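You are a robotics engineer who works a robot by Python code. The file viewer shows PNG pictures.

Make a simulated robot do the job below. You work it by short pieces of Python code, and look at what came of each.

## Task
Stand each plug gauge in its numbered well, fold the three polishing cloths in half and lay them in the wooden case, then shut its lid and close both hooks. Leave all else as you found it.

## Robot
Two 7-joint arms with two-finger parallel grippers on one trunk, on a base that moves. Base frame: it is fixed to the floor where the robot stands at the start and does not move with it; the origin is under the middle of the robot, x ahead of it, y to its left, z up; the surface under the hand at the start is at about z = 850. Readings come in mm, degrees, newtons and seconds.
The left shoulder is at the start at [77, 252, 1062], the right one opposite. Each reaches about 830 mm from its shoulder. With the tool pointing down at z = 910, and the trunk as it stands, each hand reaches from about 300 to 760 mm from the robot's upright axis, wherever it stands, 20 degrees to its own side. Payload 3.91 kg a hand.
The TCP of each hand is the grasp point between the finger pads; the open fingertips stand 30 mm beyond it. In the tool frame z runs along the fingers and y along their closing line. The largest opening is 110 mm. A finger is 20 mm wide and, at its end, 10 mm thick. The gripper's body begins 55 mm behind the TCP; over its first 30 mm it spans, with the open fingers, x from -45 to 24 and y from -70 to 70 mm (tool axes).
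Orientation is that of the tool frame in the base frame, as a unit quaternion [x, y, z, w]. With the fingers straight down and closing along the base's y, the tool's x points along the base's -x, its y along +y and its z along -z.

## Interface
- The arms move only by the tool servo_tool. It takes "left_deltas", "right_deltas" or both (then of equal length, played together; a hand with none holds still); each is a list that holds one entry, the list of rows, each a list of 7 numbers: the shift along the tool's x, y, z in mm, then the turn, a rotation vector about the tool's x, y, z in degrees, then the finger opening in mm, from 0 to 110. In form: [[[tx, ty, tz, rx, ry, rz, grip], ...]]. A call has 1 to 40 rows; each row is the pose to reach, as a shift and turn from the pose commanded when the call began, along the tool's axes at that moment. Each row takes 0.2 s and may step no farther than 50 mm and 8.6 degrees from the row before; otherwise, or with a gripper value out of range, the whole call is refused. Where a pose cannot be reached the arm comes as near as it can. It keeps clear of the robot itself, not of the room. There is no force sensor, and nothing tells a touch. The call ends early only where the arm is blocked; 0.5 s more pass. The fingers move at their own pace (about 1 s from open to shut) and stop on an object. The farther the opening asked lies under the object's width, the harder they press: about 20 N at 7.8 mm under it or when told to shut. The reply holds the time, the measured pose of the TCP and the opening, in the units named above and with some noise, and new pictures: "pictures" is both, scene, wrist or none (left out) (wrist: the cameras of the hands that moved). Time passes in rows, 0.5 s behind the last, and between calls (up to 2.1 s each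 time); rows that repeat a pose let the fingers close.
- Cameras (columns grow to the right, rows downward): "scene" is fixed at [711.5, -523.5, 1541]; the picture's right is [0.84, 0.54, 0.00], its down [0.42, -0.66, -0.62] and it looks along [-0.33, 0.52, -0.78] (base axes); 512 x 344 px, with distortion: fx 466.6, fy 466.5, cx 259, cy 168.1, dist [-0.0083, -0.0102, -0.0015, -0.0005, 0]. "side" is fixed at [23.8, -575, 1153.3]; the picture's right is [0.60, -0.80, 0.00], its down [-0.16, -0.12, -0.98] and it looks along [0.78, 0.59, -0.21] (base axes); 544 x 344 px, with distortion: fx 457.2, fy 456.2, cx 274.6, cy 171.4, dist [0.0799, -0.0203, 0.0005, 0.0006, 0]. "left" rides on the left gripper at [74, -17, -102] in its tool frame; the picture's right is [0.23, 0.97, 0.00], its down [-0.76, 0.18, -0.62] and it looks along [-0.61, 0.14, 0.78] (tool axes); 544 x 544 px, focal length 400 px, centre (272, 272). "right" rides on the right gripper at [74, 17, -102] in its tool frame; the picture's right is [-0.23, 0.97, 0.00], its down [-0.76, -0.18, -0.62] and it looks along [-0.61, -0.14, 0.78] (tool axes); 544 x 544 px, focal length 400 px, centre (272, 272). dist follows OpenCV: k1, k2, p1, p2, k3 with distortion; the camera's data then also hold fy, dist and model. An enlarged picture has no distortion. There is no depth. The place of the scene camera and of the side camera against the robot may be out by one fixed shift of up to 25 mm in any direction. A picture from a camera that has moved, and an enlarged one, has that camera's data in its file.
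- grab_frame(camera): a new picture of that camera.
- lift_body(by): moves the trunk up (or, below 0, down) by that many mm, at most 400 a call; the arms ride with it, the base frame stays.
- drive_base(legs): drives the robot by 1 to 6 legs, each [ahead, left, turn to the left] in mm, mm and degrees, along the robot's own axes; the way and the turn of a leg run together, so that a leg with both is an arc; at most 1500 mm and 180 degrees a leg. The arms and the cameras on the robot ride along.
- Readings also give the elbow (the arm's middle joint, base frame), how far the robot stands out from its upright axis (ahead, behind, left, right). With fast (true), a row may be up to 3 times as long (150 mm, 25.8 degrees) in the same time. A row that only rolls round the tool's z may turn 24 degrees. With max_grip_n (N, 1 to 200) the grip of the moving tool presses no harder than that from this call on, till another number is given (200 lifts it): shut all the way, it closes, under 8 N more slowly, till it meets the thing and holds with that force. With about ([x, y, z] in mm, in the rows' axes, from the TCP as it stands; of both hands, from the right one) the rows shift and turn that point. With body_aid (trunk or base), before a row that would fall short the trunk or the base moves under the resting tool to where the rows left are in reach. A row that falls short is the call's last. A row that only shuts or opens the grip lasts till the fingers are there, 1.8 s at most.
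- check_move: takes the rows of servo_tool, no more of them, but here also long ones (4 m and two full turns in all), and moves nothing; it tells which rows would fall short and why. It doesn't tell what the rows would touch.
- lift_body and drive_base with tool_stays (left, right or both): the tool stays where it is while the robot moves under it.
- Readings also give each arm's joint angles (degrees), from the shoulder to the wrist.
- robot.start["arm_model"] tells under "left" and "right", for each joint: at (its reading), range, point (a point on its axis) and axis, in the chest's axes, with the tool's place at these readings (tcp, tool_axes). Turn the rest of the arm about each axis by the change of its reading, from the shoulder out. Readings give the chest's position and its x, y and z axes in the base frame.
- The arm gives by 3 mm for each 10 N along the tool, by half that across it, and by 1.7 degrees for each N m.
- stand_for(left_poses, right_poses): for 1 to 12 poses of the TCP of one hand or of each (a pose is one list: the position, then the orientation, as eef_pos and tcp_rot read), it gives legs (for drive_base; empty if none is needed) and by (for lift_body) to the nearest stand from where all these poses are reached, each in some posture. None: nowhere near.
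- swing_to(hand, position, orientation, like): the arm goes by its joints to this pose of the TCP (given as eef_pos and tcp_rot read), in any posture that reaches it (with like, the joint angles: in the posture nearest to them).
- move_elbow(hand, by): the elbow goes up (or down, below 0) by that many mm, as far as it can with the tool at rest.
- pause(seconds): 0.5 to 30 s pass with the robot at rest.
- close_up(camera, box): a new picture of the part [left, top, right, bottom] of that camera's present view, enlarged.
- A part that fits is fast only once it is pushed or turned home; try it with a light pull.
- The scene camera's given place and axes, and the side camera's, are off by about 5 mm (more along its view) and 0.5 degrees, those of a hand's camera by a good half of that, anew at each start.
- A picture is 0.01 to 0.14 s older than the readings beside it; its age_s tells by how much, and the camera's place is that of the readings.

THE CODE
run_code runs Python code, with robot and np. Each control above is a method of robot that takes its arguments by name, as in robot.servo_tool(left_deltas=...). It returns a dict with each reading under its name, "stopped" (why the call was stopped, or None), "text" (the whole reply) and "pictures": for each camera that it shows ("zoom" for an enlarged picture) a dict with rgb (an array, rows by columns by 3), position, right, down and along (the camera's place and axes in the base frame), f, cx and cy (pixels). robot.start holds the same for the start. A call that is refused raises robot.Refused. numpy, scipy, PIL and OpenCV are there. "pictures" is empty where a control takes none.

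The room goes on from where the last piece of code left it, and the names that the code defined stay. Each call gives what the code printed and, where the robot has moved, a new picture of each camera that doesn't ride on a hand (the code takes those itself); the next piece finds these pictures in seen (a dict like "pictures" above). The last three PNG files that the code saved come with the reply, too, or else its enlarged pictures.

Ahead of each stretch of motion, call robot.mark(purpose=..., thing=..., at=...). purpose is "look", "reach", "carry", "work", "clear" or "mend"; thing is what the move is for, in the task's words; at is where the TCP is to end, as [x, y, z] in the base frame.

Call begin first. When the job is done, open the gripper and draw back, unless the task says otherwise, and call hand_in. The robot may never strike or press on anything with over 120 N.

Request:
begin()

```text
The code runs in /workdir/runs/start0.
t: 0.0
left_eef_pos: [529.9, 83.9, 1051.1]
left_tcp_rot: [-0.001, 1.0, 0.001, 0.0]
left_finger_gap: 110.0
left_joint angles: [133.1, 19.9, -74.3, 84.4, 98.8, -110.1, 67.6]
left_elbow: [390.6, 337.7, 1128.4]
right_eef_pos: [457.3, -382.4, 1094.3]
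right_tcp_rot: [0.0, 1.0, 0.0, 0.001]
right_finger_gap: 110.2
right_joint angles: [11.0, 126.8, 35.8, 99.7, 125.1, -92.6, 28.8]
right_elbow: [178.9, -506.8, 1252.6]
trunk travel left (down, up): [-325.0, 189.0]
robot x, y, heading: [0.5, -2.0, 0.1]
stands out: [578.0, 311.0, 412.0, 588.0]
chest position: [60.2, 0.5, 1072.6]
chest axes: [[0.8457, 0.0, -0.5337], [0.0, 1.0, 0.0], [0.5337, 0.0, 0.8457]]
at 0 s; pictures: scene, side
```

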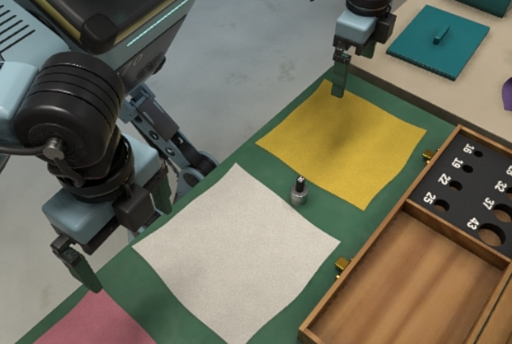

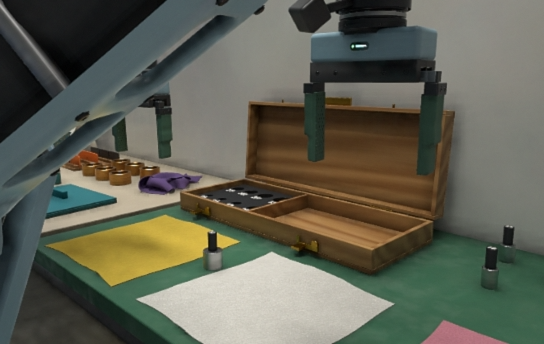

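```python
import numpy as np, cv2
from PIL import Image
print(robot.start.keys())
print(robot.start['arm_model'])
def save(p,name):
    Image.fromarray(p['rgb']).save(name)
def cam(p): return {k:v for k,v in p.items() if k!='rgb'}
L=robot.grab_frame(camera='left'); R=robot.grab_frame(camera='right')
print(L['text']); 
pl=L['pictures']['left']; pr=R['pictures']['right']
print(cam(pl)); print(cam(pr))
save(pl,'l0.png'); save(pr,'r0.png')
for k,v in robot.start['pictures'].items(): print(k,cam(v))
```

```text
dict_keys(['stopped', 'text', 't', 'left_eef_pos', 'left_tcp_rot', 'left_finger_gap', 'left_joint angles', 'left_elbow', 'right_eef_pos', 'right_tcp_rot', 'right_finger_gap', 'right_joint angles', 'right_elbow', 'trunk travel left (down, up)', 'robot x, y, heading', 'stands out', 'chest position', 'chest axes', 'pictures', 'arm_model'])
{'left': {'at': [133.1, 19.93, -74.3, 84.42, 98.82, -110.05, 67.56], 'range': [[-66.0, 170.0], [-23.0, 147.0], [-147.0, 147.0], [2.0, 144.0], [-164.0, 164.0], [-115.0, 115.0], [-172.0, 172.0]], 'point': [[20.0, 182.0, 0.0], [20.0, 252.0, 0.0], [88.5, 286.0, 64.1], [250.1, 338.3, 226.4], [282.3, 265.8, 291.8], [307.6, 84.6, 392.5], [337.0, 84.6, 346.0]], 'axis': [[0.0, -1.0, 0.0], [-0.6833, 0.0, 0.7301], [-0.6864, -0.3409, -0.6424], [0.7252, -0.2543, -0.6399], [-0.1212, 0.8676, -0.4822], [-0.781, -0.3832, -0.4931], [-0.5339, 0.0001, 0.8455]], 'slides': [False, False, False, False, False, False, False], 'tcp': [409.1, 84.6, 231.9], 'tool_axes': [[-0.8455, -0.0015, -0.5339], [-0.0012, 1.0, -0.0009], [0.5339, -0.0001, -0.8455]]}, 'right': {'at': [11.02, 126.81, 35.81, 99.71, 125.05, -92.58, 28.78], 'range': [[-66.0, 170.0], [-23.0, 147.0], [-147.0, 147.0], [2.0, 144.0], [-164.0, 164.0], [-115.0, 115.0], [-172.0, 172.0]], 'point': [[20.0, -182.0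, 0.0], [20.0, -252.0, 0.0], [8.6, -331.9, 58.7], [3.1, -507.9, 214.2], [73.6, -482.6, 284.5], [223.1, -382.2, 390.4], [252.5, -382.2, 343.9]], 'axis': [[0.0, -1.0, 0.0], [-0.9816, 0.0, -0.1912], [-0.1145, -0.8007, 0.5881], [-0.6985, 0.4858, 0.5255], [0.7156, 0.4805, 0.5069], [0.4062, -0.8767, 0.2576], [0.5354, -0.0001, -0.8446]], 'slides': [False, False, False, False, False, False, False], 'tcp': [324.8, -382.2, 229.9], 'tool_axes': [[-0.8446, 0.0005, -0.5354], [0.0005, 1.0, 0.0002], [0.5354, -0.0001, -0.8446]]}}
taken
{'position': array([ 455.4,   68.3, 1154.4]), 'right': array([-0.2282,  0.9736, -0.0013]), 'down': array([0.7608, 0.1791, 0.6237]), 'along': array([ 0.6075,  0.1413, -0.7817]), 'f': 400.0, 'cx': 272.0, 'cy': 272.0, 'age_s': 0.014}
{'position': array([ 383. , -363.9, 1195.9]), 'right': array([2.277e-01, 9.737e-01, 5.000e-04]), 'down': array([ 0.7603, -0.1781,  0.6247]), 'along': array([ 0.6084, -0.1419, -0.7809]), 'f': 400.0, 'cx': 272.0, 'cy': 272.0, 'age_s': 0.036}
scene {'position': array([ 711.5, -523.5, 1541. ]), 'right': array([0.8441, 0.5362, 0.    ]), 'down': array([ 0.4201, -0.6613, -0.6215]), 'along': array([-0.3333,  0.5246, -0.7834]), 'f': 466.6, 'cx': 259.0, 'cy': 168.1, 'fy': 466.5, 'dist': array([-0.0083, -0.0102, -0.0015, -0.0005,  0.    ]), 'model': 'radial', 'age_s': 0.051}
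right {'position': array([ 383. , -363.9, 1195.9]), 'right': array([2.277e-01, 9.737e-01, 5.000e-04]), 'down': array([ 0.7603, -0.1781,  0.6247]), 'along': array([ 0.6084, -0.1419, -0.7809]), 'f': 400.0, 'cx': 272.0, 'cy': 272.0, 'age_s': 0.036}
left {'position': array([ 455.4,   68.3, 1154.4]), 'right': array([-0.2282,  0.9736, -0.0013]), 'down': array([0.7608, 0.1791, 0.6237]), 'along': array([ 0.6075,  0.1413, -0.7817]), 'f': 400.0, 'cx': 272.0, 'cy': 272.0, 'age_s': 0.014}
side {'position': array([  23.8, -575. , 1153.3]), 'right': array([ 0.6, -0.8,  0. ]), 'down': array([-0.1642, -0.1232, -0.9787]), 'along': array([ 0.7829,  0.5872, -0.2053]), 'f': 457.2, 'cx': 274.6, 'cy': 171.4, 'fy': 456.2, 'dist': array([ 0.0799, -0.0203,  0.0005,  0.0006,  0.    ]), 'model': 'radial', 'age_s': 0.104}
at 0 s; pictures: l0.png, r0.png
```

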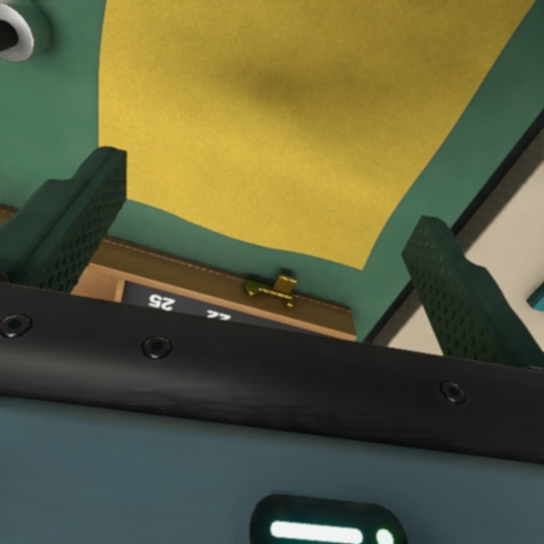

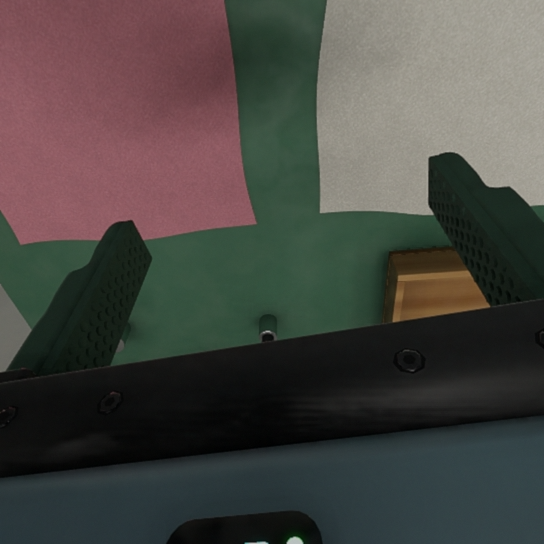

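```python
def zoom(c,box,name):
    r=robot.close_up(camera=c,box=box); p=r['pictures']['zoom']; save(p,name); return p
z1=zoom('scene',[392,110,512,260],'z1.png'); print(cam(z1), z1['rgb'].shape)
z2=zoom('side',[170,80,470,290],'z2.png'); print(cam(z2), z2['rgb'].shape)
z3=zoom('side',[424,200,544,320],'z3.png')
```

```text
{'position': array([ 711.5, -523.5, 1541. ]), 'right': array([0.8441, 0.5362, 0.    ]), 'down': array([ 0.4201, -0.6613, -0.6215]), 'along': array([-0.3333,  0.5246, -0.7834]), 'f': 1069.8, 'cx': -93.8, 'cy': 133.2, 'age_s': 0.051} (346, 512, 3)
{'position': array([  23.8, -575. , 1153.3]), 'right': array([ 0.6, -0.8,  0. ]), 'down': array([-0.1642, -0.1232, -0.9787]), 'along': array([ 0.7829,  0.5872, -0.2053]), 'f': 754.7, 'cx': 198.9, 'cy': 150.5, 'age_s': 0.104} (346, 544, 3)
at 0 s; pictures: z1.png, z2.png, z3.png
```

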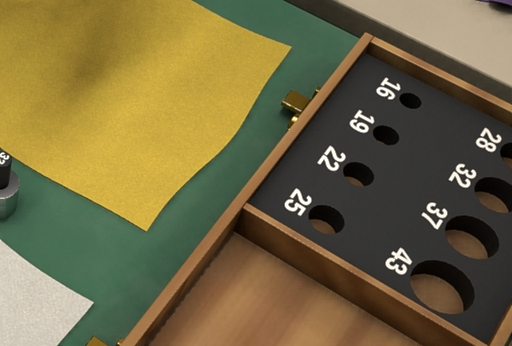

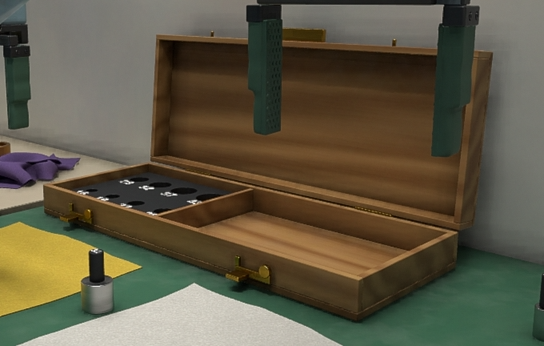

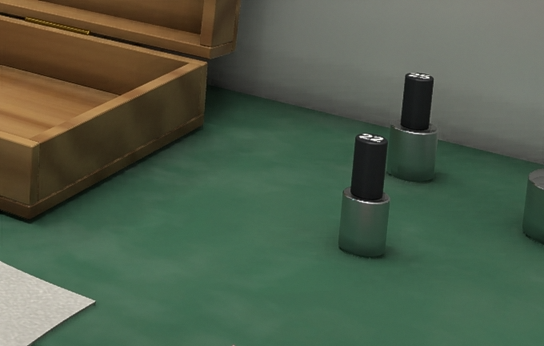

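```python
za=zoom('scene',[270,165,330,215],'z1.png')
zb=zoom('side',[280,225,340,270],'z2.png')
zc=zoom('side',[480,210,544,300],'z3.png')
```

```text
at 0 s; pictures: z1.png, z2.png, z3.png
```

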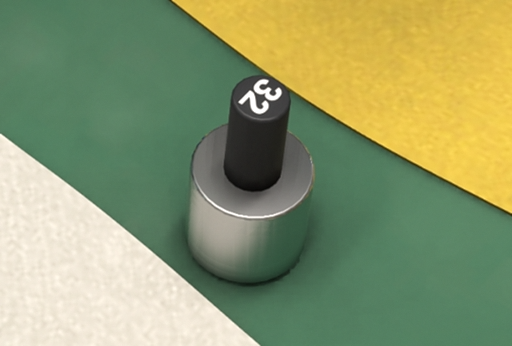

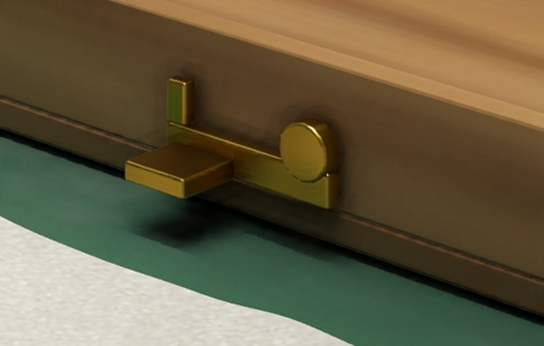

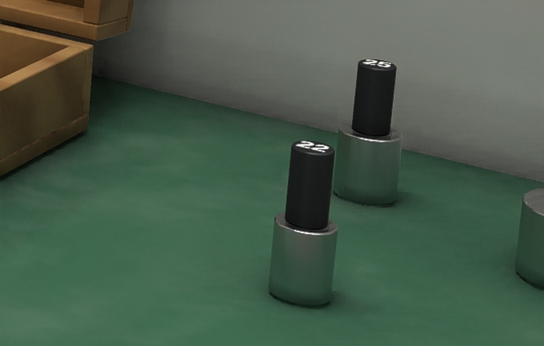

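```python
zd=zoom('side',[170,185,240,235],'z1.png')
ze=zoom('scene',[310,240,380,290],'z2.png')
zf=zoom('side',[30,130,230,260],'z3.png')
```

```text
at 0 s; pictures: z1.png, z2.png, z3.png
```

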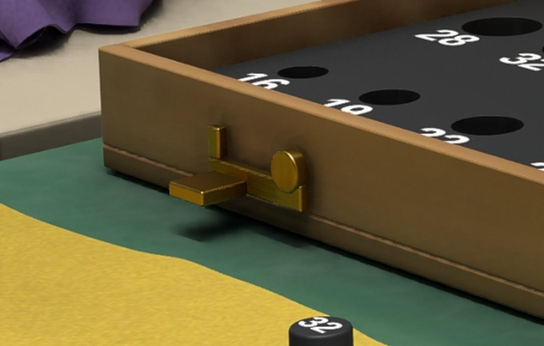

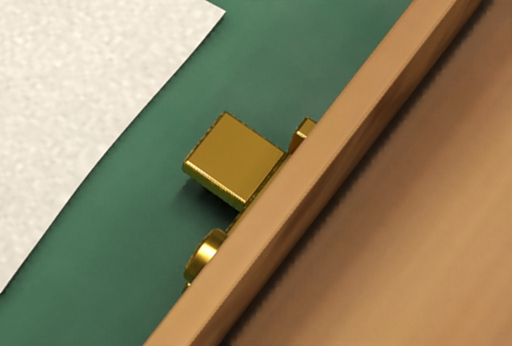

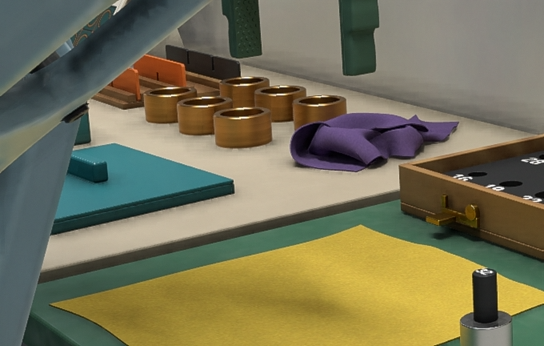

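```python
from scipy.spatial.transform import Rotation as Rot
def ray(p,u,v):
    fx=p['f']; fy=p.get('fy',fx)
    if 'dist' in p and p['dist'] is not None:
        K=np.array([[fx,0,p['cx']],[0,fy,p['cy']],[0,0,1]])
        x,y=cv2.undistortPoints(np.array([[[u,v]]],float),K,np.array(p['dist'],float))[0,0]
    else: x,y=(u-p['cx'])/fx,(v-p['cy'])/fy
    d=np.array(p['along'])+x*np.array(p['right'])+y*np.array(p['down'])
    return np.array(p['position'],float), d/np.linalg.norm(d)
def onz(p,u,v,z):
    o,d=ray(p,u,v); return o+d*(z-o[2])/d[2]
def onx(p,u,v,x):
    o,d=ray(p,u,v); return o+d*(x-o[0])/d[0]
def tri(*obs):
    A=np.zeros((3,3)); b=np.zeros(3); rs=[]
    for p,u,v in obs:
        o,d=ray(p,u,v); M=np.eye(3)-np.outer(d,d); A+=M; b+=M@o; rs.append((o,M))
    X=np.linalg.solve(A,b)
    return X.round(1), [round(float(np.linalg.norm(M@(X-o))),1) for o,M in rs]
def proj(p,X):
    X=np.array(X,float)-p['position']; 
    x=X@p['right']/(X@p['along']); y=X@p['down']/(X@p['along'])
    if 'dist' in p:
        k1,k2,p1,p2,k3=p['dist']; r2=x*x+y*y; s=1+k1*r2+k2*r2*r2
        x,y=x*s+2*p1*x*y+p2*(r2+2*x*x), y*s+p1*(r2+2*y*y)+2*p2*x*y
    return np.array([p['cx']+p['f']*x,p['cy']+p.get('fy',p['f'])*y])
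S0=robot.start['pictures']['scene']; D0=robot.start['pictures']['side']
np.set_printoptions(precision=1,suppress=True)
def big(p,name,k=2):
    Image.fromarray(p['rgb']).resize((p['rgb'].shape[1]*k,p['rgb'].shape[0]*k),Image.LANCZOS).save(name)
big(S0,'a.png'); big(D0,'b.png')
```

```text
at 0 s; pictures: a.png, b.png
```

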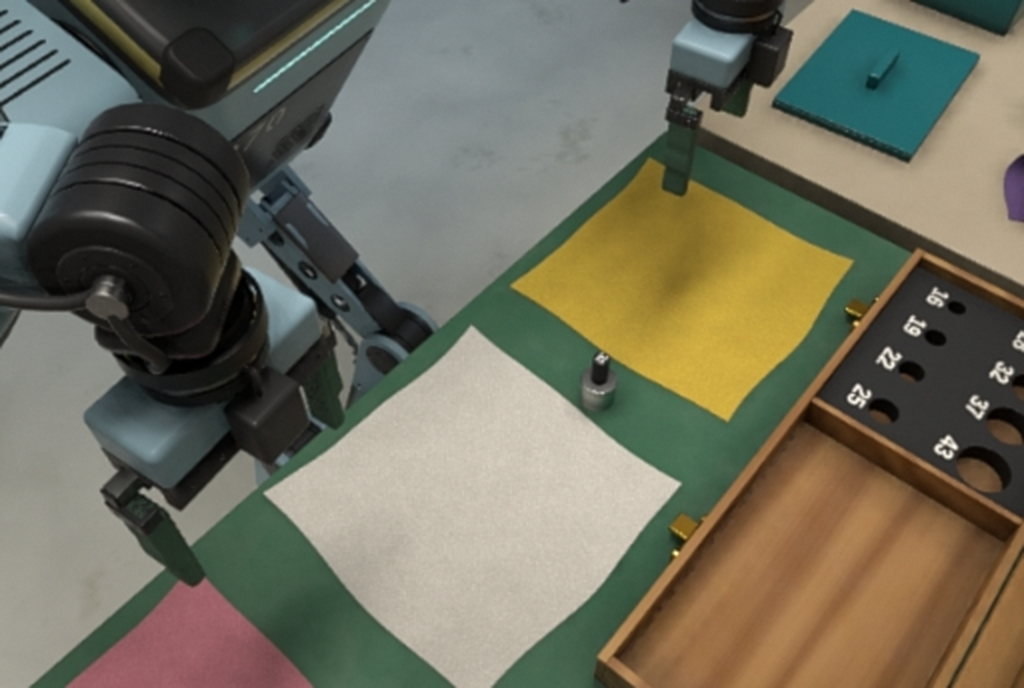

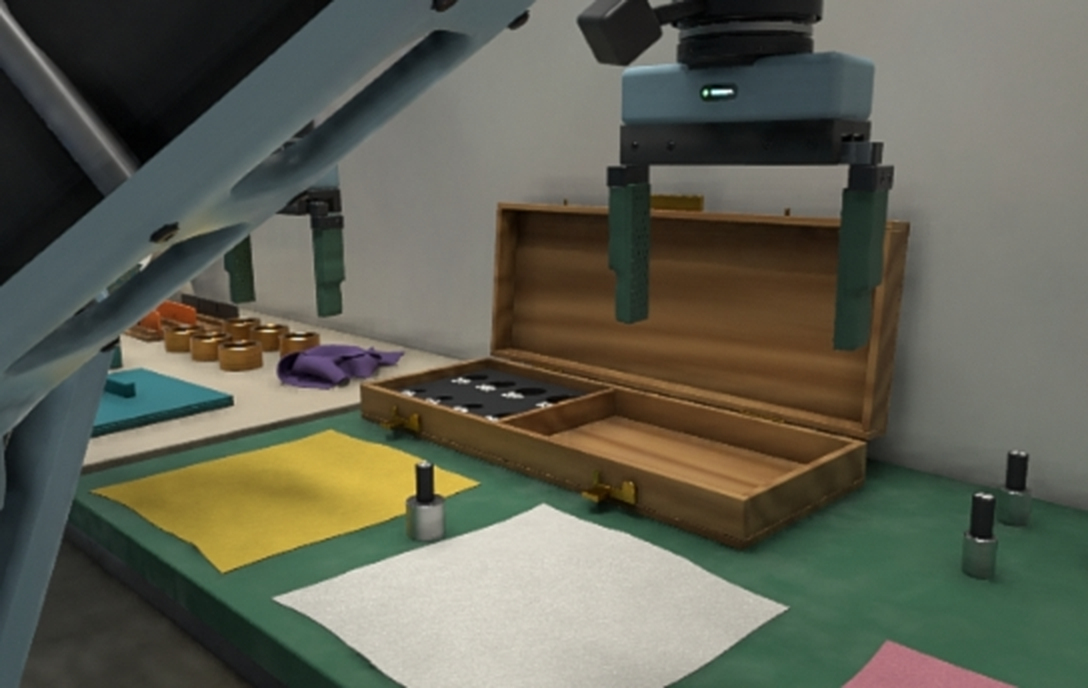

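```python
def s(u,v): return (S0,u/2-.25,v/2-.25)
def d(u,v): return (D0,u/2-.25,v/2-.25)
pts={
'Y near-left':(s(651,158),d(92,491)),
'Y near-right':(s(512,286),d(223,572)),
'Y far-right':(s(728,420),d(480,484)),
'Y far-left':(s(853,261),d(331,430)),
'W near-left':(s(472,325),d(274,598)),
'W far-left':(s(681,484),d(544,504)),
'case FL top':(s(919,250),d(361,384)),
'case FR top':(s(598,657),d(746,501)),
'g32 top':(s(601,358),d(425,465)),
}
for k,v in pts.items(): print(k,*tri(*v), onz(*v[0],850), onz(*v[1],850))
print('Y far-left L', onz(pl,363,269,850), tri(s(853,261),d(331,430),(pl,363,269)))
print('W far-right', onz(pr,320,213,850), onz(*d(789,608),850), tri((pr,320,213),d(789,608)))
print('P far-left', onz(pr,257,224,850), onz(*d(889,641),850), tri((pr,257,224),d(889,641)))
print('P far-right', onz(pr,20,244,850))
print('W near-right',onz(*s(264,492),850),'P near-left',onz(*s(205,578),850))
print('case FR top R', tri(s(598,657),(pr,390,252)))
print('g22',onz(*d(979,570),850),'g25',onz(*d(1013,518),850), onz(pr,268,322,850))
```

```text
Y near-left [408.6 227.1 853.6] [1.5, 1.5] [405.9 233.  850. ] [412.5 233.  850. ]
Y near-right [379.5 -12.9 853.6] [0.0, 0.0] [377.8 -10.3 850. ] [383.9  -6.1 850. ]
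Y far-right [624.8 -43.6 853.1] [0.4, 0.4] [624.2 -40.9 850. ] [630.7 -38.8 850. ]
Y far-left [651.9 196.7 854.4] [1.3, 1.3] [650.9 203.  850. ] [659.9 205.1 850. ]
W near-left [375.2 -76.4 854.8] [0.7, 0.7] [372.4 -72.5 850. ] [380.6 -69.6 850. ]
W far-left [ 618.2 -123.3  854.4] [0.3, 0.3] [ 617.7 -121.   850. ] [ 627.1 -116.2  850. ]
case FL top [703.6 203.5 894.3] [0.6, 0.6] [702.8 254.1 850. ] [818.9 334.8 850. ]
case FR top [ 635.9 -301.   894.3] [0.2, 0.2] [ 630.8 -286.   850. ] [ 740.8 -253.8  850. ]
g32 top [514.8 -83.7 910.9] [0.1, 0.1] [495.7 -41.  850. ] [638.1  39.5 850. ]
Y far-left L [668.2 208.2 850. ] (array([655.9, 200.7, 855.4]), [5.2, 3.5, 7.5])
W far-right [ 590.5 -363.4  850. ] [ 580.1 -359.5  850. ] (array([ 589.6, -360. ,  847. ]), [4.1, 4.1])
P far-left [ 588.6 -427.4  850. ] [ 578.6 -425.1  850. ] (array([ 588.5, -425.3,  846.6]), [3.1, 3.1])
P far-right [ 555.6 -675.4  850. ]
W near-right [ 327.  -314.8  850. ] P near-left [ 339.6 -397.3  850. ]
case FR top R (array([ 633.6, -299.8,  878.6]), [3.8, 3.8])
g22 [ 720.7 -445.4  850. ] g25 [ 843.  -444.3  850. ] [ 728.1 -449.5  850. ]
at 0 s; pictures: none, as the robot has not moved
```

```python
def overlay(p,Xs,name,k=1,col=(255,0,0)):
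    im=np.ascontiguousarray(cv2.resize(p['rgb'],None,fx=k,fy=k,interpolation=cv2.INTER_CUBIC))
    for X in Xs:
        X=np.array(X,float)
        if X.ndim==1:
            u,v=(proj(p,X)+.5)*k-.5; cv2.circle(im,(int(round(u)),int(round(v))),2,col,-1)
        else:
            q=np.array([(proj(p,x)+.5)*k-.5 for x in X]); cv2.polylines(im,[np.round(q*16).astype(np.int32)],True,col,1,cv2.LINE_AA,4)
    Image.fromarray(im).save(name)
def tips(pos,gap):
    out=[]
    for sg in (1,-1):
        out.append([np.array(pos)+[dx,sg*(gap/2+dy),-30] for dx,dy in ((-10,0),(10,0),(10,10),(-10,10))])
    return out
T=tips(robot.start['left_eef_pos'],110)+tips(robot.start['right_eef_pos'],110.2)
c1=robot.close_up(camera='side',box=[290,110,450,200])['pictures']['zoom']
c2=robot.close_up(camera='side',box=[100,110,190,170])['pictures']['zoom']
c3=robot.close_up(camera='scene',box=[50,180,200,310])['pictures']['zoom']
overlay(c1,T,'a.png',2);overlay(c2,T,'b.png',2);overlay(c3,T,'c.png',2)
```

```text
at 0 s; pictures: a.png, b.png, c.png
```

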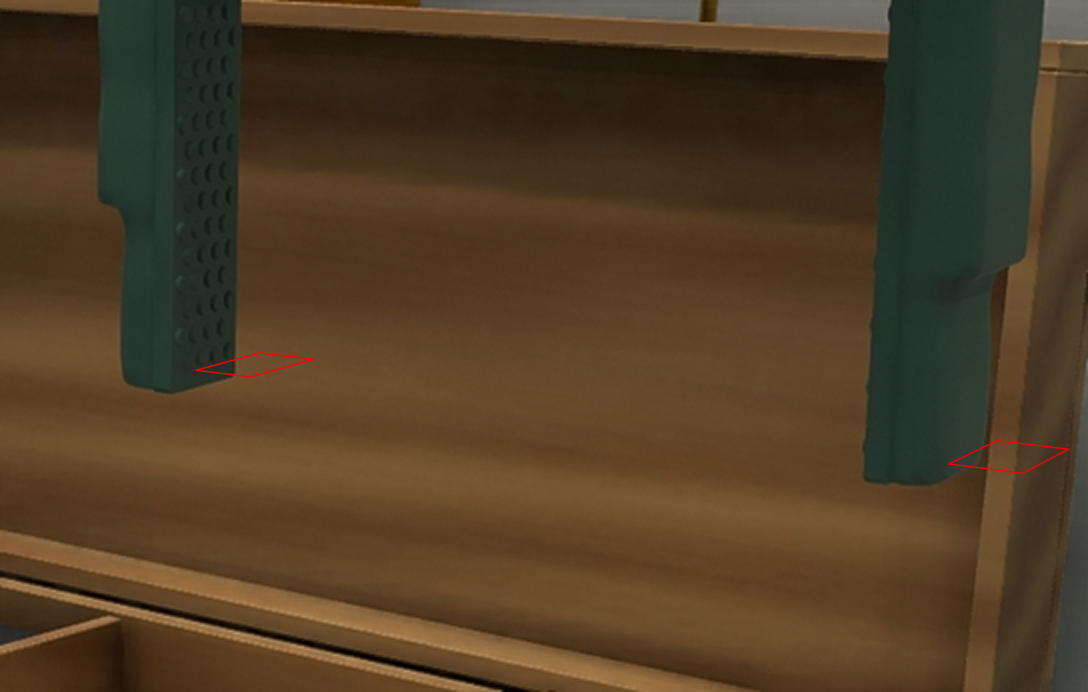

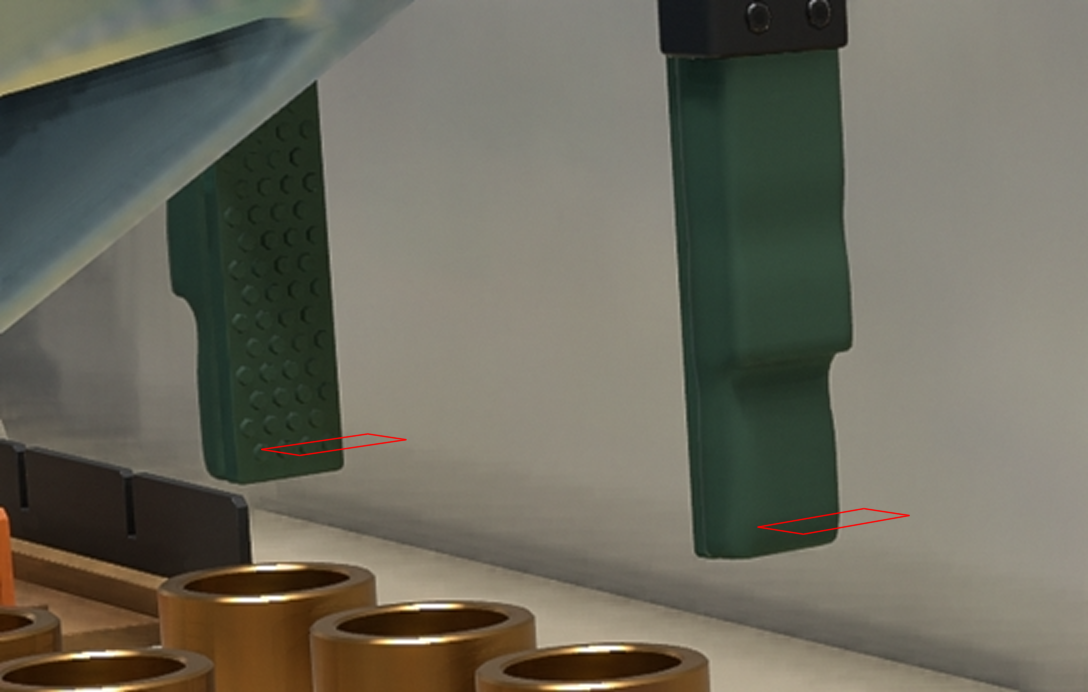

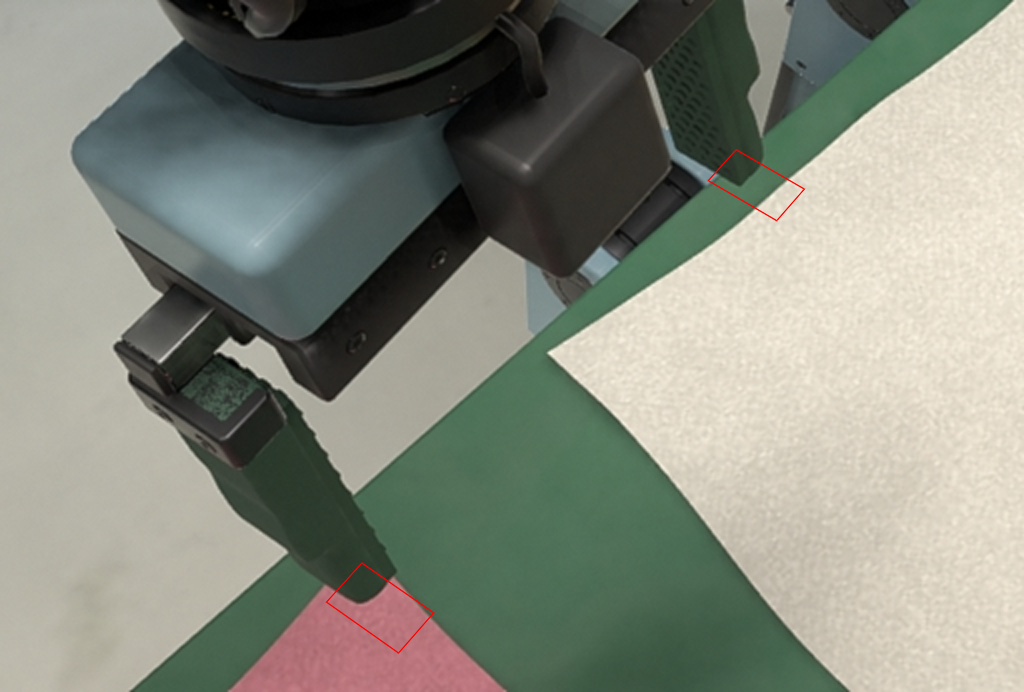

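```python
c4=robot.close_up(camera='scene',box=[310,50,390,110])['pictures']['zoom']
overlay(c4,T,'a.png',2);overlay(pl,T[:2],'b.png',2);overlay(pr,T[2:],'c.png',2)
```

```text
at 0 s; pictures: a.png, b.png, c.png
```

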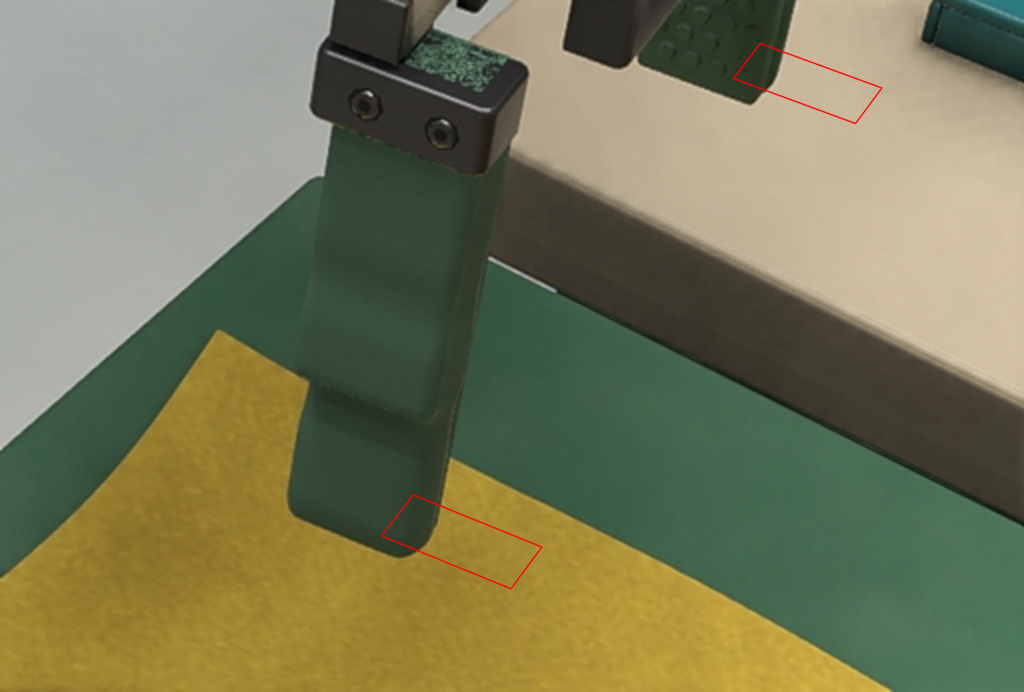

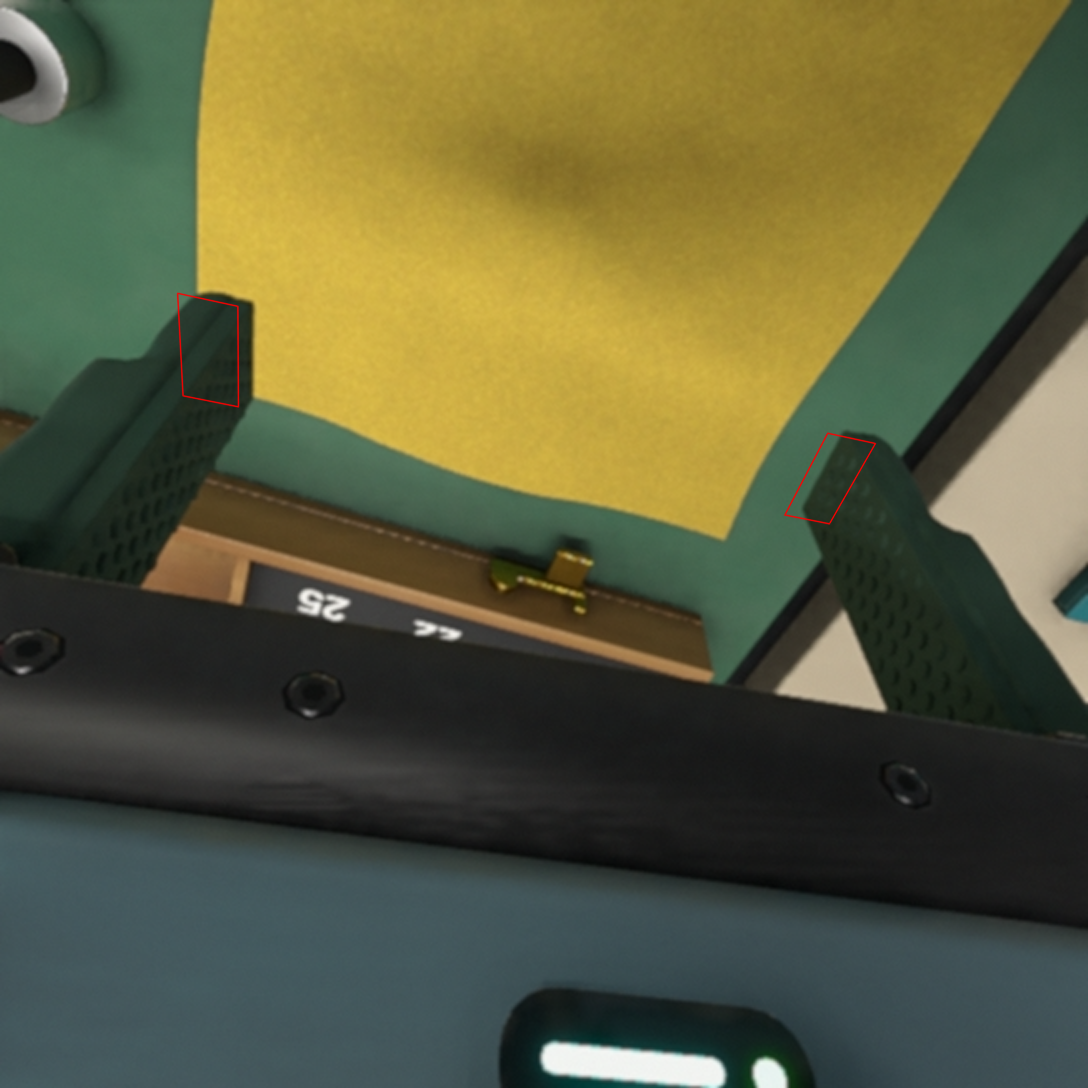

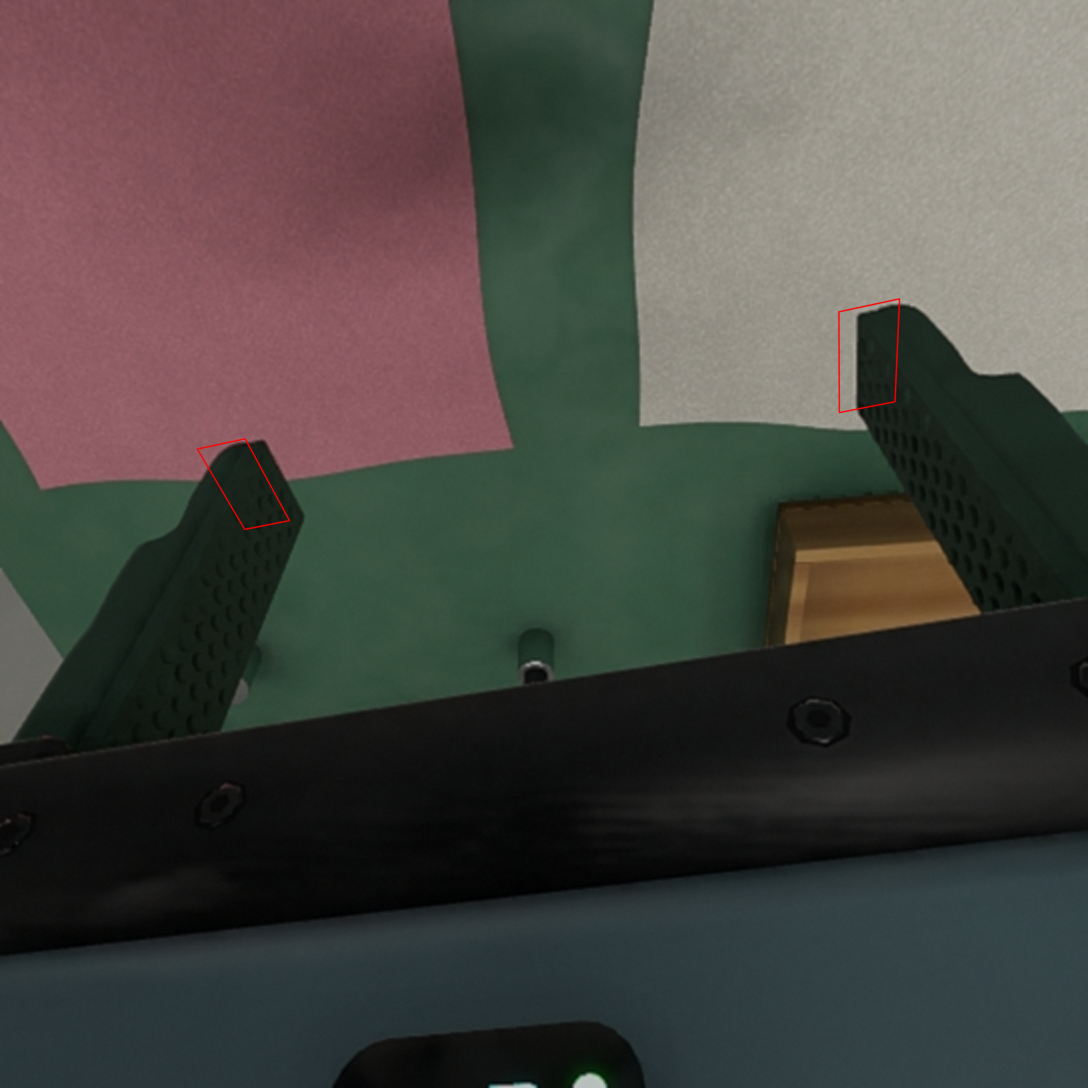

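```python
from scipy.optimize import least_squares
CAL={k:np.zeros(6) for k in ('scene','side','left','right')}
def corr(p,c,cal=None):
    x=(cal or CAL)[c]; q=dict(p)
    Rm=np.array([p['right'],p['down'],p['along']]).T
    U,_,Vt=np.linalg.svd(Rm); Rm=U@Vt
    q['position']=np.array(p['position'])+(Rm@x[:3] if c in('left','right') else x[:3])
    R2=Rm@Rot.from_rotvec(np.radians(x[3:])).as_matrix()
    q['right'],q['down'],q['along']=R2.T
    return q
OBS=[] # (name or xyz, cam, pic, u, v, sigma px)
def ob(n,c,p,u,v,k=1,sig=1.0): OBS.append((n,c,p,(u+.5)/k-.5,(v+.5)/k-.5,sig))
TL=np.array(robot.start['left_eef_pos'])+[0,0,-30]; TR=np.array(robot.start['right_eef_pos'])+[0,0,-30]
ob(TR+[-10,55,0],'side',c1,172,394,2,2);ob(TR+[10,55,0],'side',c1,236,377,2,2);ob(TR+[-10,-55,0],'side',c1,864,482,2,2)
ob(TL+[-10,55,0],'side',c2,240,485,2,3);ob(TL+[10,55,0],'side',c2,344,469,2,3);ob(TL+[-10,-55,0],'side',c2,696,556,2,3)
ob(TR+[10,55,0],'scene',c3,741,186,2,2);ob(TR+[10,-55,0],'scene',c3,398,575,2,2)
ob(TL+[10,55,0],'scene',c4,754,106,2,3);ob(TL+[-10,55,0],'scene',c4,637,62,2,3);ob(TL+[10,-55,0],'scene',c4,437,525,2,4)
ob(TL+[-10,-55,0],'left',pl,254,303,2,1.5);ob(TL+[10,-55,0],'left',pl,253,403,2,1.5);ob(TL+[-10,55,0],'left',pl,843,431,2,1.5);ob(TL+[10,55,0],'left',pl,803,511,2,1.5)
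ob(TR+[-10,55,0],'right',pr,857,314,2,1.5);ob(TR+[10,55,0],'right',pr,857,411,2,1.5);ob(TR+[-10,-55,0],'right',pr,264,439,2,1.5);ob(TR+[10,-55,0],'right',pr,305,517,2,1.5)
for n,a,b in [('tYnl',(651,158),(92,491)),('tYnr',(512,286),(223,572)),('tYfr',(728,420),(480,484)),('tYfl',(853,261),(331,430)),('tWnl',(472,325),(274,598)),('tWfl',(681,484),(544,504)),('cFL',(919,250),(361,384)),('cFR',(598,657),(746,501)),('g32',(601,358),(425,465))]:
    ob(n,'scene',S0,*a,2,.6); ob(n,'side',D0,*b,2,.6)
ob('tYfl','left',pl,726,540,2,.6); ob('cFL','left',pl,713,672,2,1.5)
ob('tWfr','right',pr,640,427,2,.6); ob('tWfr','side',D0,789,608,2,.6)
ob('tPfl','right',pr,514,448,2,.6); ob('tPfl','side',D0,889,641,2,.6)
ob('cFR','right',pr,795,549,2,1)
PTS={}
def bundle(verbose=True):
    global CAL,ZT
    names=sorted({o[0] for o in OBS if isinstance(o[0],str)})
    X0=[]
    for n in names:
        os=[(corr(o[2],o[1]),o[3],o[4]) for o in OBS if isinstance(o[0],str) and o[0]==n]
        X0.append(tri(*os)[0] if len(os)>1 else onz(*os[0],850))
    cs=list(CAL)
    def unpack(x):
        cal={c:x[4+6*i:10+6*i].copy() for i,c in enumerate(cs)}
        for c in ('scene','side'): cal[c][:3]+=x[:3]
        return cal,{n:x[28+3*i:31+3*i] for i,n in enumerate(names)}
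    def res(x):
        cal,P=unpack(x); r=[]
        for n,c,p,u,v,sg in OBS:
            r+=list((proj(corr(p,c,cal),P[n] if isinstance(n,str) else n)-[u,v])/sg)
        r+=list(x[:3]/15); r.append((x[3]-850)/5)
        for i,c in enumerate(cs):
            f=1 if c in('scene','side') else .6
            r+=list(x[4+6*i:7+6*i]/(3.5*f))+list(x[7+6*i:10+6*i]/(.35*f))
        for n in names:
            if n[0]=='t': r.append((P[n][2]-x[3])/.5)
        return np.array(r)
    x0=np.concatenate([[0,0,0,850],np.zeros(24),np.ravel(X0)])
    so=least_squares(res,x0,loss='soft_l1'); cal,P=unpack(so.x); CAL=cal; PTS.update(P); ZT=so.x[3]
    if verbose:
        print('cloth z',ZT,'shift',so.x[:3]); 
        for c in cs: print(c,np.round(cal[c],2).tolist())
        for n in names: print(n,P[n])
        r=res(so.x)[:2*len(OBS)].reshape(-1,2)
        print([(OBS[i][0] if isinstance(OBS[i][0],str) else 'tip',OBS[i][1],r[i].round(1).tolist()) for i in range(len(OBS)) if np.abs(r[i]).max()>1.5])
bundle()
```

```text
cloth z 852.5162437430298 shift [11.8 -8.8  3.2]
scene [11.76, -7.11, 3.73, 0.13, 0.42, 0.02]
side [12.28, -11.23, 2.82, -0.02, -0.48, 0.31]
left [-2.95, 0.35, 0.36, -0.05, -0.03, 0.01]
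right [-3.41, -0.06, -0.45, -0.07, 0.02, -0.02]
cFL [720.3 210.4 892.7]
cFR [ 650.2 -303.5  893.4]
g32 [529.3 -83.2 910.9]
tPfl [ 586.5 -430.8  852.4]
tWfl [ 633.6 -122.6  852.6]
tWfr [ 588.6 -366.6  852.5]
tWnl [389.1 -74.5 852.7]
tYfl [668.7 204.2 852.6]
tYfr [640.2 -42.  852.4]
tYnl [421.9 234.8 852.5]
tYnr [392.9 -10.1 852.5]
[]
at 0 s; pictures: none, as the robot has not moved
```

```python
def Z(c,box):
    p=robot.close_up(camera=c,box=box)['pictures']['zoom']; return p
w1=Z('scene',[412,135,512,255]); big(w1,'a.png')
w2=Z('side',[175,165,315,235]); big(w2,'b.png')
w3=Z('side',[240,85,470,235]); big(w3,'c.png')
```

```text
at 0 s; pictures: a.png, b.png, c.png
```

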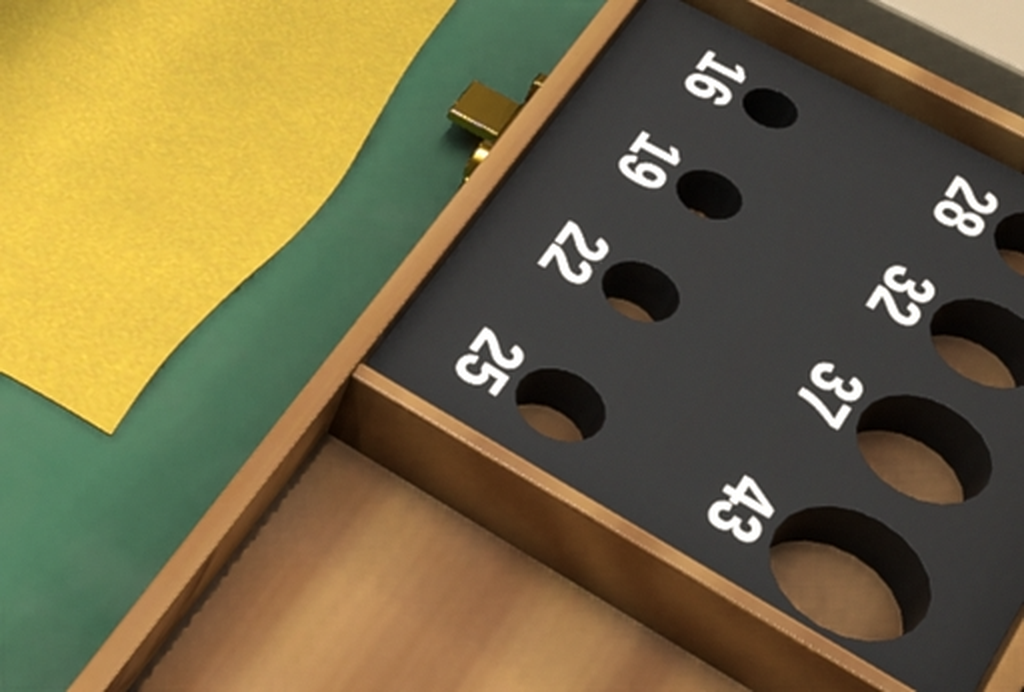

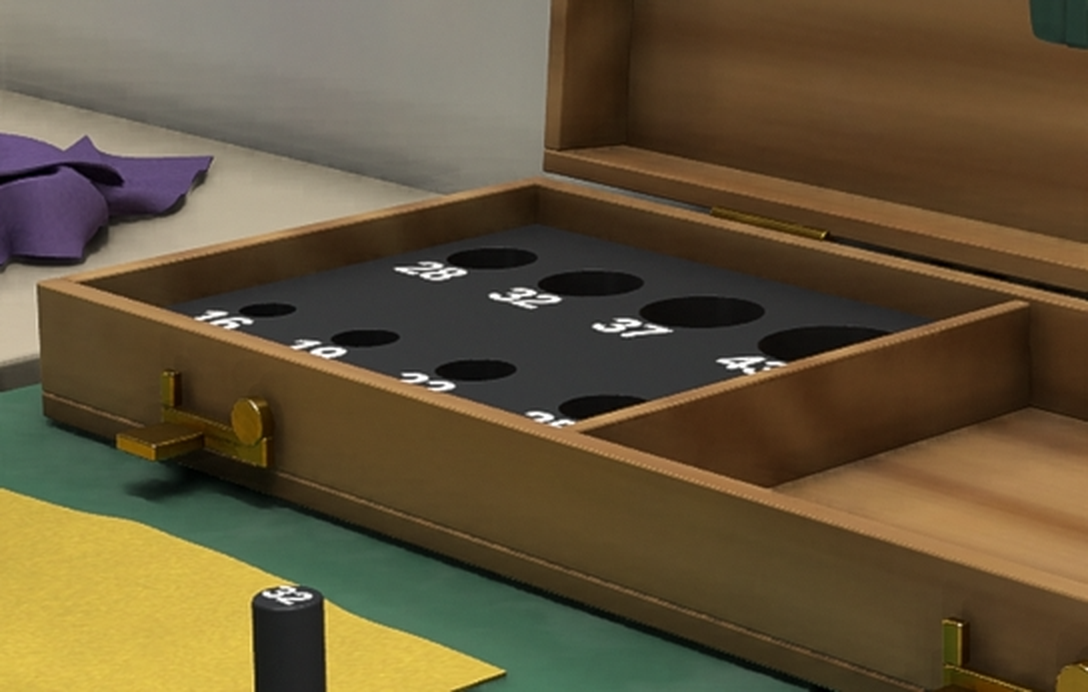

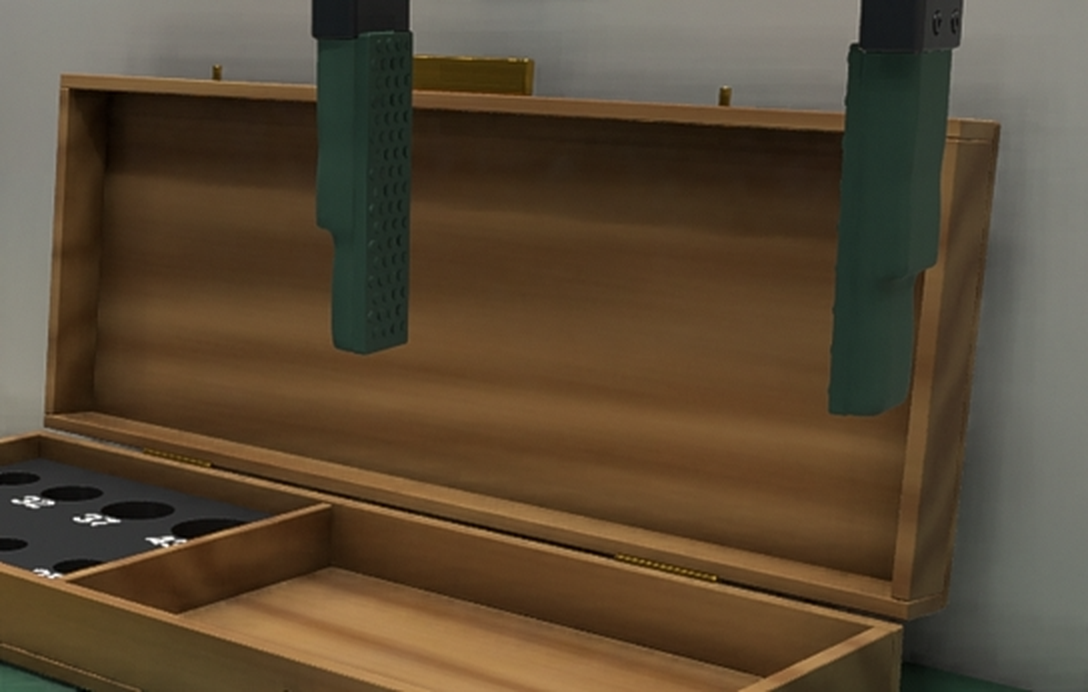

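```python
def k2(u,v,k=2): return ((u+.5)/k-.5,(v+.5)/k-.5)
for n,a,b in [('w16',(770,107),(267,310)),('w19',(709,195),(364,338)),('w22',(640,291),(475,370)),('w37',(923,448),(702,312))]:
    ob(n,'scene',w1,*a,2,.7); ob(n,'side',w2,*b,2,.7)
bundle()
W1=corr(w1,'scene');W2=corr(w2,'side');W3=corr(w3,'side');SC=corr(S0,'scene');SD=corr(D0,'side')
ZW=np.mean([PTS[n][2] for n in('w16','w19','w22','w37')]); print('ZW',ZW)
def fitwell(p,c0,r0,z,dark=None):
    # radial edge search on rectified patch
    g=cv2.cvtColor(p['rgb'],cv2.COLOR_RGB2GRAY).astype(np.float32)
    return g
def rect(p,c,half,z,res=0.1):
    n=int(2*half/res); xs=c[0]+half-np.arange(n)*res; ys=c[1]+half-np.arange(n)*res
    X,Y=np.meshgrid(xs,ys,indexing='ij'); P=np.stack([X,Y,np.full_like(X,z)],-1)
    uv=proj(p,P.reshape(-1,3)).T.reshape(n,n,2).astype(np.float32)
    return cv2.remap(p['rgb'],uv[...,0],uv[...,1],cv2.INTER_CUBIC)
for n,a in [('25',(560,404)),('43',(850,573)),('32',(987,343))]: print(n,onz(W1,*k2(*a),ZW))
print('32 side',onz(W2,*k2(590,283),ZW),'28',onz(W2,*k2(492,259),ZW))
ZR=893
for n,a in [('BL outer',(538,178)),('FL',(39,284)),('div back R',(1030,303)),('div front',(581,434))]: print(n,onz(W2,*k2(*a),ZR))
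print('BR outer',onz(W3,*k2(903,626),ZR), 'div front scene',onz(W1,*k2(354,373),ZR))
im=rect(W1,(800,100),130,ZW,0.25); Image.fromarray(im).save('a.png')
```

```text
cloth z 852.2636633362865 shift [11.2 -8.7  3.5]
scene [11.2, -6.99, 4.12, 0.08, 0.46, -0.04]
side [11.71, -11.08, 3.18, -0.05, -0.44, 0.32]
left [-2.97, 0.33, 0.35, -0.05, -0.02, 0.01]
right [-3.38, -0.05, -0.46, -0.07, 0.01, -0.03]
cFL [720.5 210.5 892.7]
cFR [ 650.5 -303.5  893.1]
g32 [529.4 -83.1 910.7]
tPfl [ 586.7 -430.9  852.1]
tWfl [ 633.8 -122.4  852.4]
tWfr [ 588.7 -366.6  852.3]
tWnl [389.1 -74.3 852.4]
tYfl [668.9 204.4 852.3]
tYfr [640.4 -41.8 852.2]
tYnl [422.  235.  852.2]
tYnr [392.9  -9.9 852.2]
w16 [774.  170.9 879.4]
w19 [767.9 124.1 879.2]
w22 [761.   74.4 879.4]
w37 [850.2  62.7 879. ]
[]
ZW 879.2516571152124
25 [753.8  19.8 879.3]
43 [843.2   7.6 879.3]
32 [857.1 112.  879.3]
32 side [856.6 112.2 879.3] 28 [861.8 157.7 879.3]
BL outer [913.6 182.7 893. ]
FL [719.2 210.1 893. ]
div back R [872.4 -40.8 893. ]
div front [696.9 -19.7 893. ]
BR outer [ 846.8 -328.5  893. ] div front scene [697.8 -13.6 893. ]
at 0 s; pictures: a.png
```

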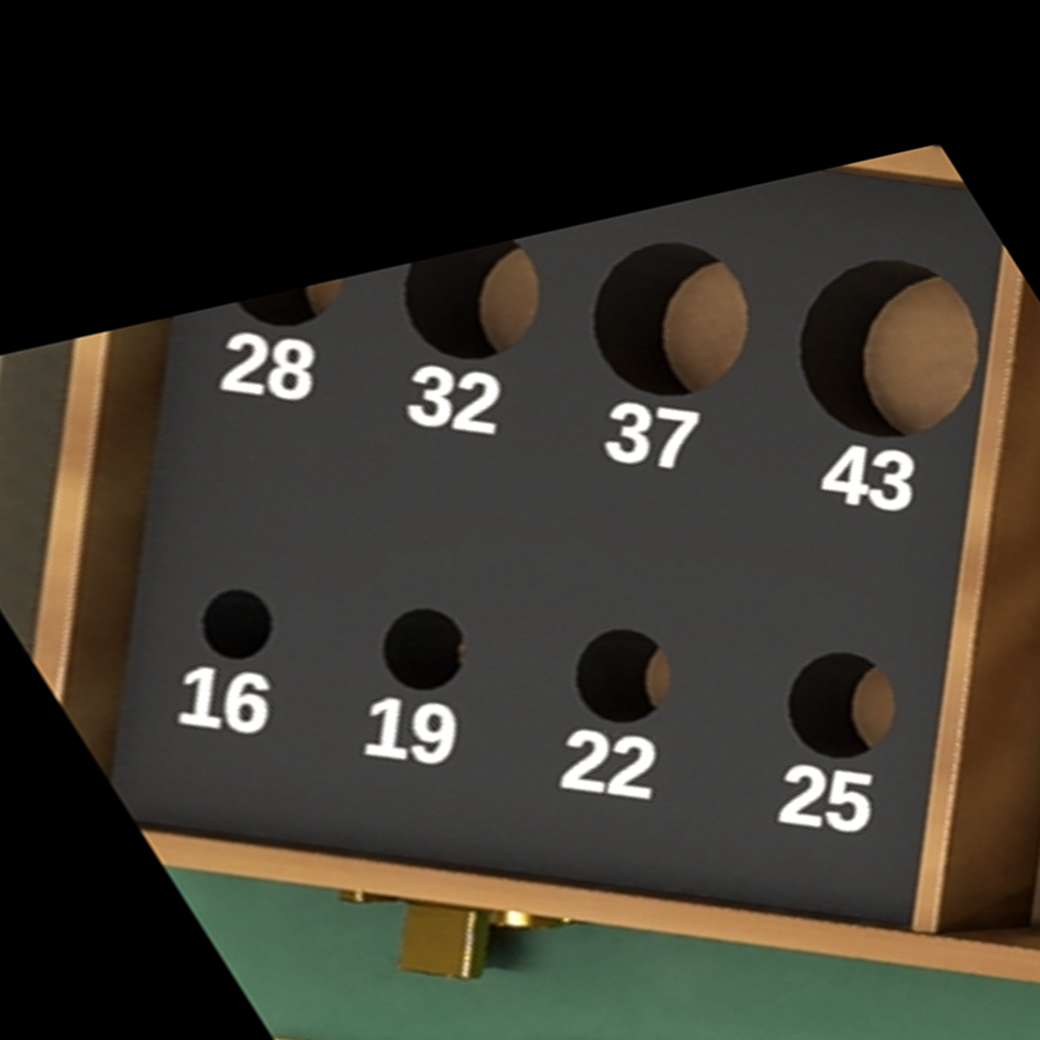

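```python
for a in [(660,135),(420,345),(165,572),(25,688)]: print('edge',onz(SC,*k2(*a),850.5))
for z in (200,300,400,500,600,700): print('knee',onz(SC,*k2(420,325),z), onz(SC,*k2(280,180),z+300))
Q0=Rot.from_quat([0,1,0,0])
def ori(yaw=0,tilt=0,roll=0):
    # yaw about base z; tilt>0: fingers point forward; roll about the yawed x axis (>0: fingers point left)
    return Rot.from_euler('z',yaw,degrees=True)*Rot.from_euler('x',roll,degrees=True)*Rot.from_euler('y',-tilt,degrees=True)*Q0
def pose(p,R): return list(map(float,p))+R.as_quat().tolist()
print(ori(0,30).apply([0,0,1]))
wells=[(843,8,930),(754,20,930),(857,112,930),(761,74,930)]
gs=[(728,-449,920),(855,-445,920),(730,-630,920)]
for t in (0,15,30):
    for nm,ps in (('wells',wells),('gs',gs),('all',wells+gs),('all+32',wells+gs+[(529,-83,920)])):
        r=robot.stand_for(right_poses=[pose(p,ori(0,t)) for p in ps]); print(t,nm,r['text'])
```

```text
edge [411.8 278.2 850.5]
edge [ 359.2 -118.6  850.5]
edge [ 323.2 -412.2  850.5]
edge [ 302.9 -533.1  850.5]
knee [ -8.8 305.3 200. ] [-221.3  245.2  500. ]
knee [ 45.5 243.2 300. ] [-131.  171.  600.]
knee [ 99.9 181.1 400. ] [-40.6  96.8 700. ]
knee [154.3 118.9 500. ] [ 49.7  22.5 800. ]
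knee [208.7  56.8 600. ] [140.  -51.7 900. ]
knee [263.1  -5.3 700. ] [ 230.3 -125.9 1000. ]
[ 0.5  0.  -0.9]
0 wells legs: [[300.0, 225.0, 0.0]]
by: 0.0
0 gs legs: [[225.0, -75.0, 0.0], [0.0, 0.0, 15.0]]
by: 0.0
0 all legs: [[225.0, 0.0, 0.0], [0.0, 0.0, 30.0]]
by: 100.0
0 all+32 legs: None
by: None
15 wells legs: [[225.0, 75.0, 0.0], [0.0, 0.0, 15.0]]
by: 0.0
15 gs legs: [[225.0, -75.0, 0.0]]
by: 0.0
15 all legs: [[225.0, 0.0, 0.0], [0.0, 0.0, 15.0]]
by: 0.0
15 all+32 legs: None
by: None
30 wells legs: [[225.0, 150.0, 0.0]]
by: 0.0
30 gs legs: [[225.0, 0.0, 0.0]]
by: 0.0
30 all legs: [[225.0, 0.0, 0.0], [0.0, 0.0, 15.0]]
by: 0.0
30 all+32 legs: [[150.0, -150.0, 0.0], [0.0, 0.0, 30.0]]
by: 0.0
at 0 s; pictures: scene, side
```

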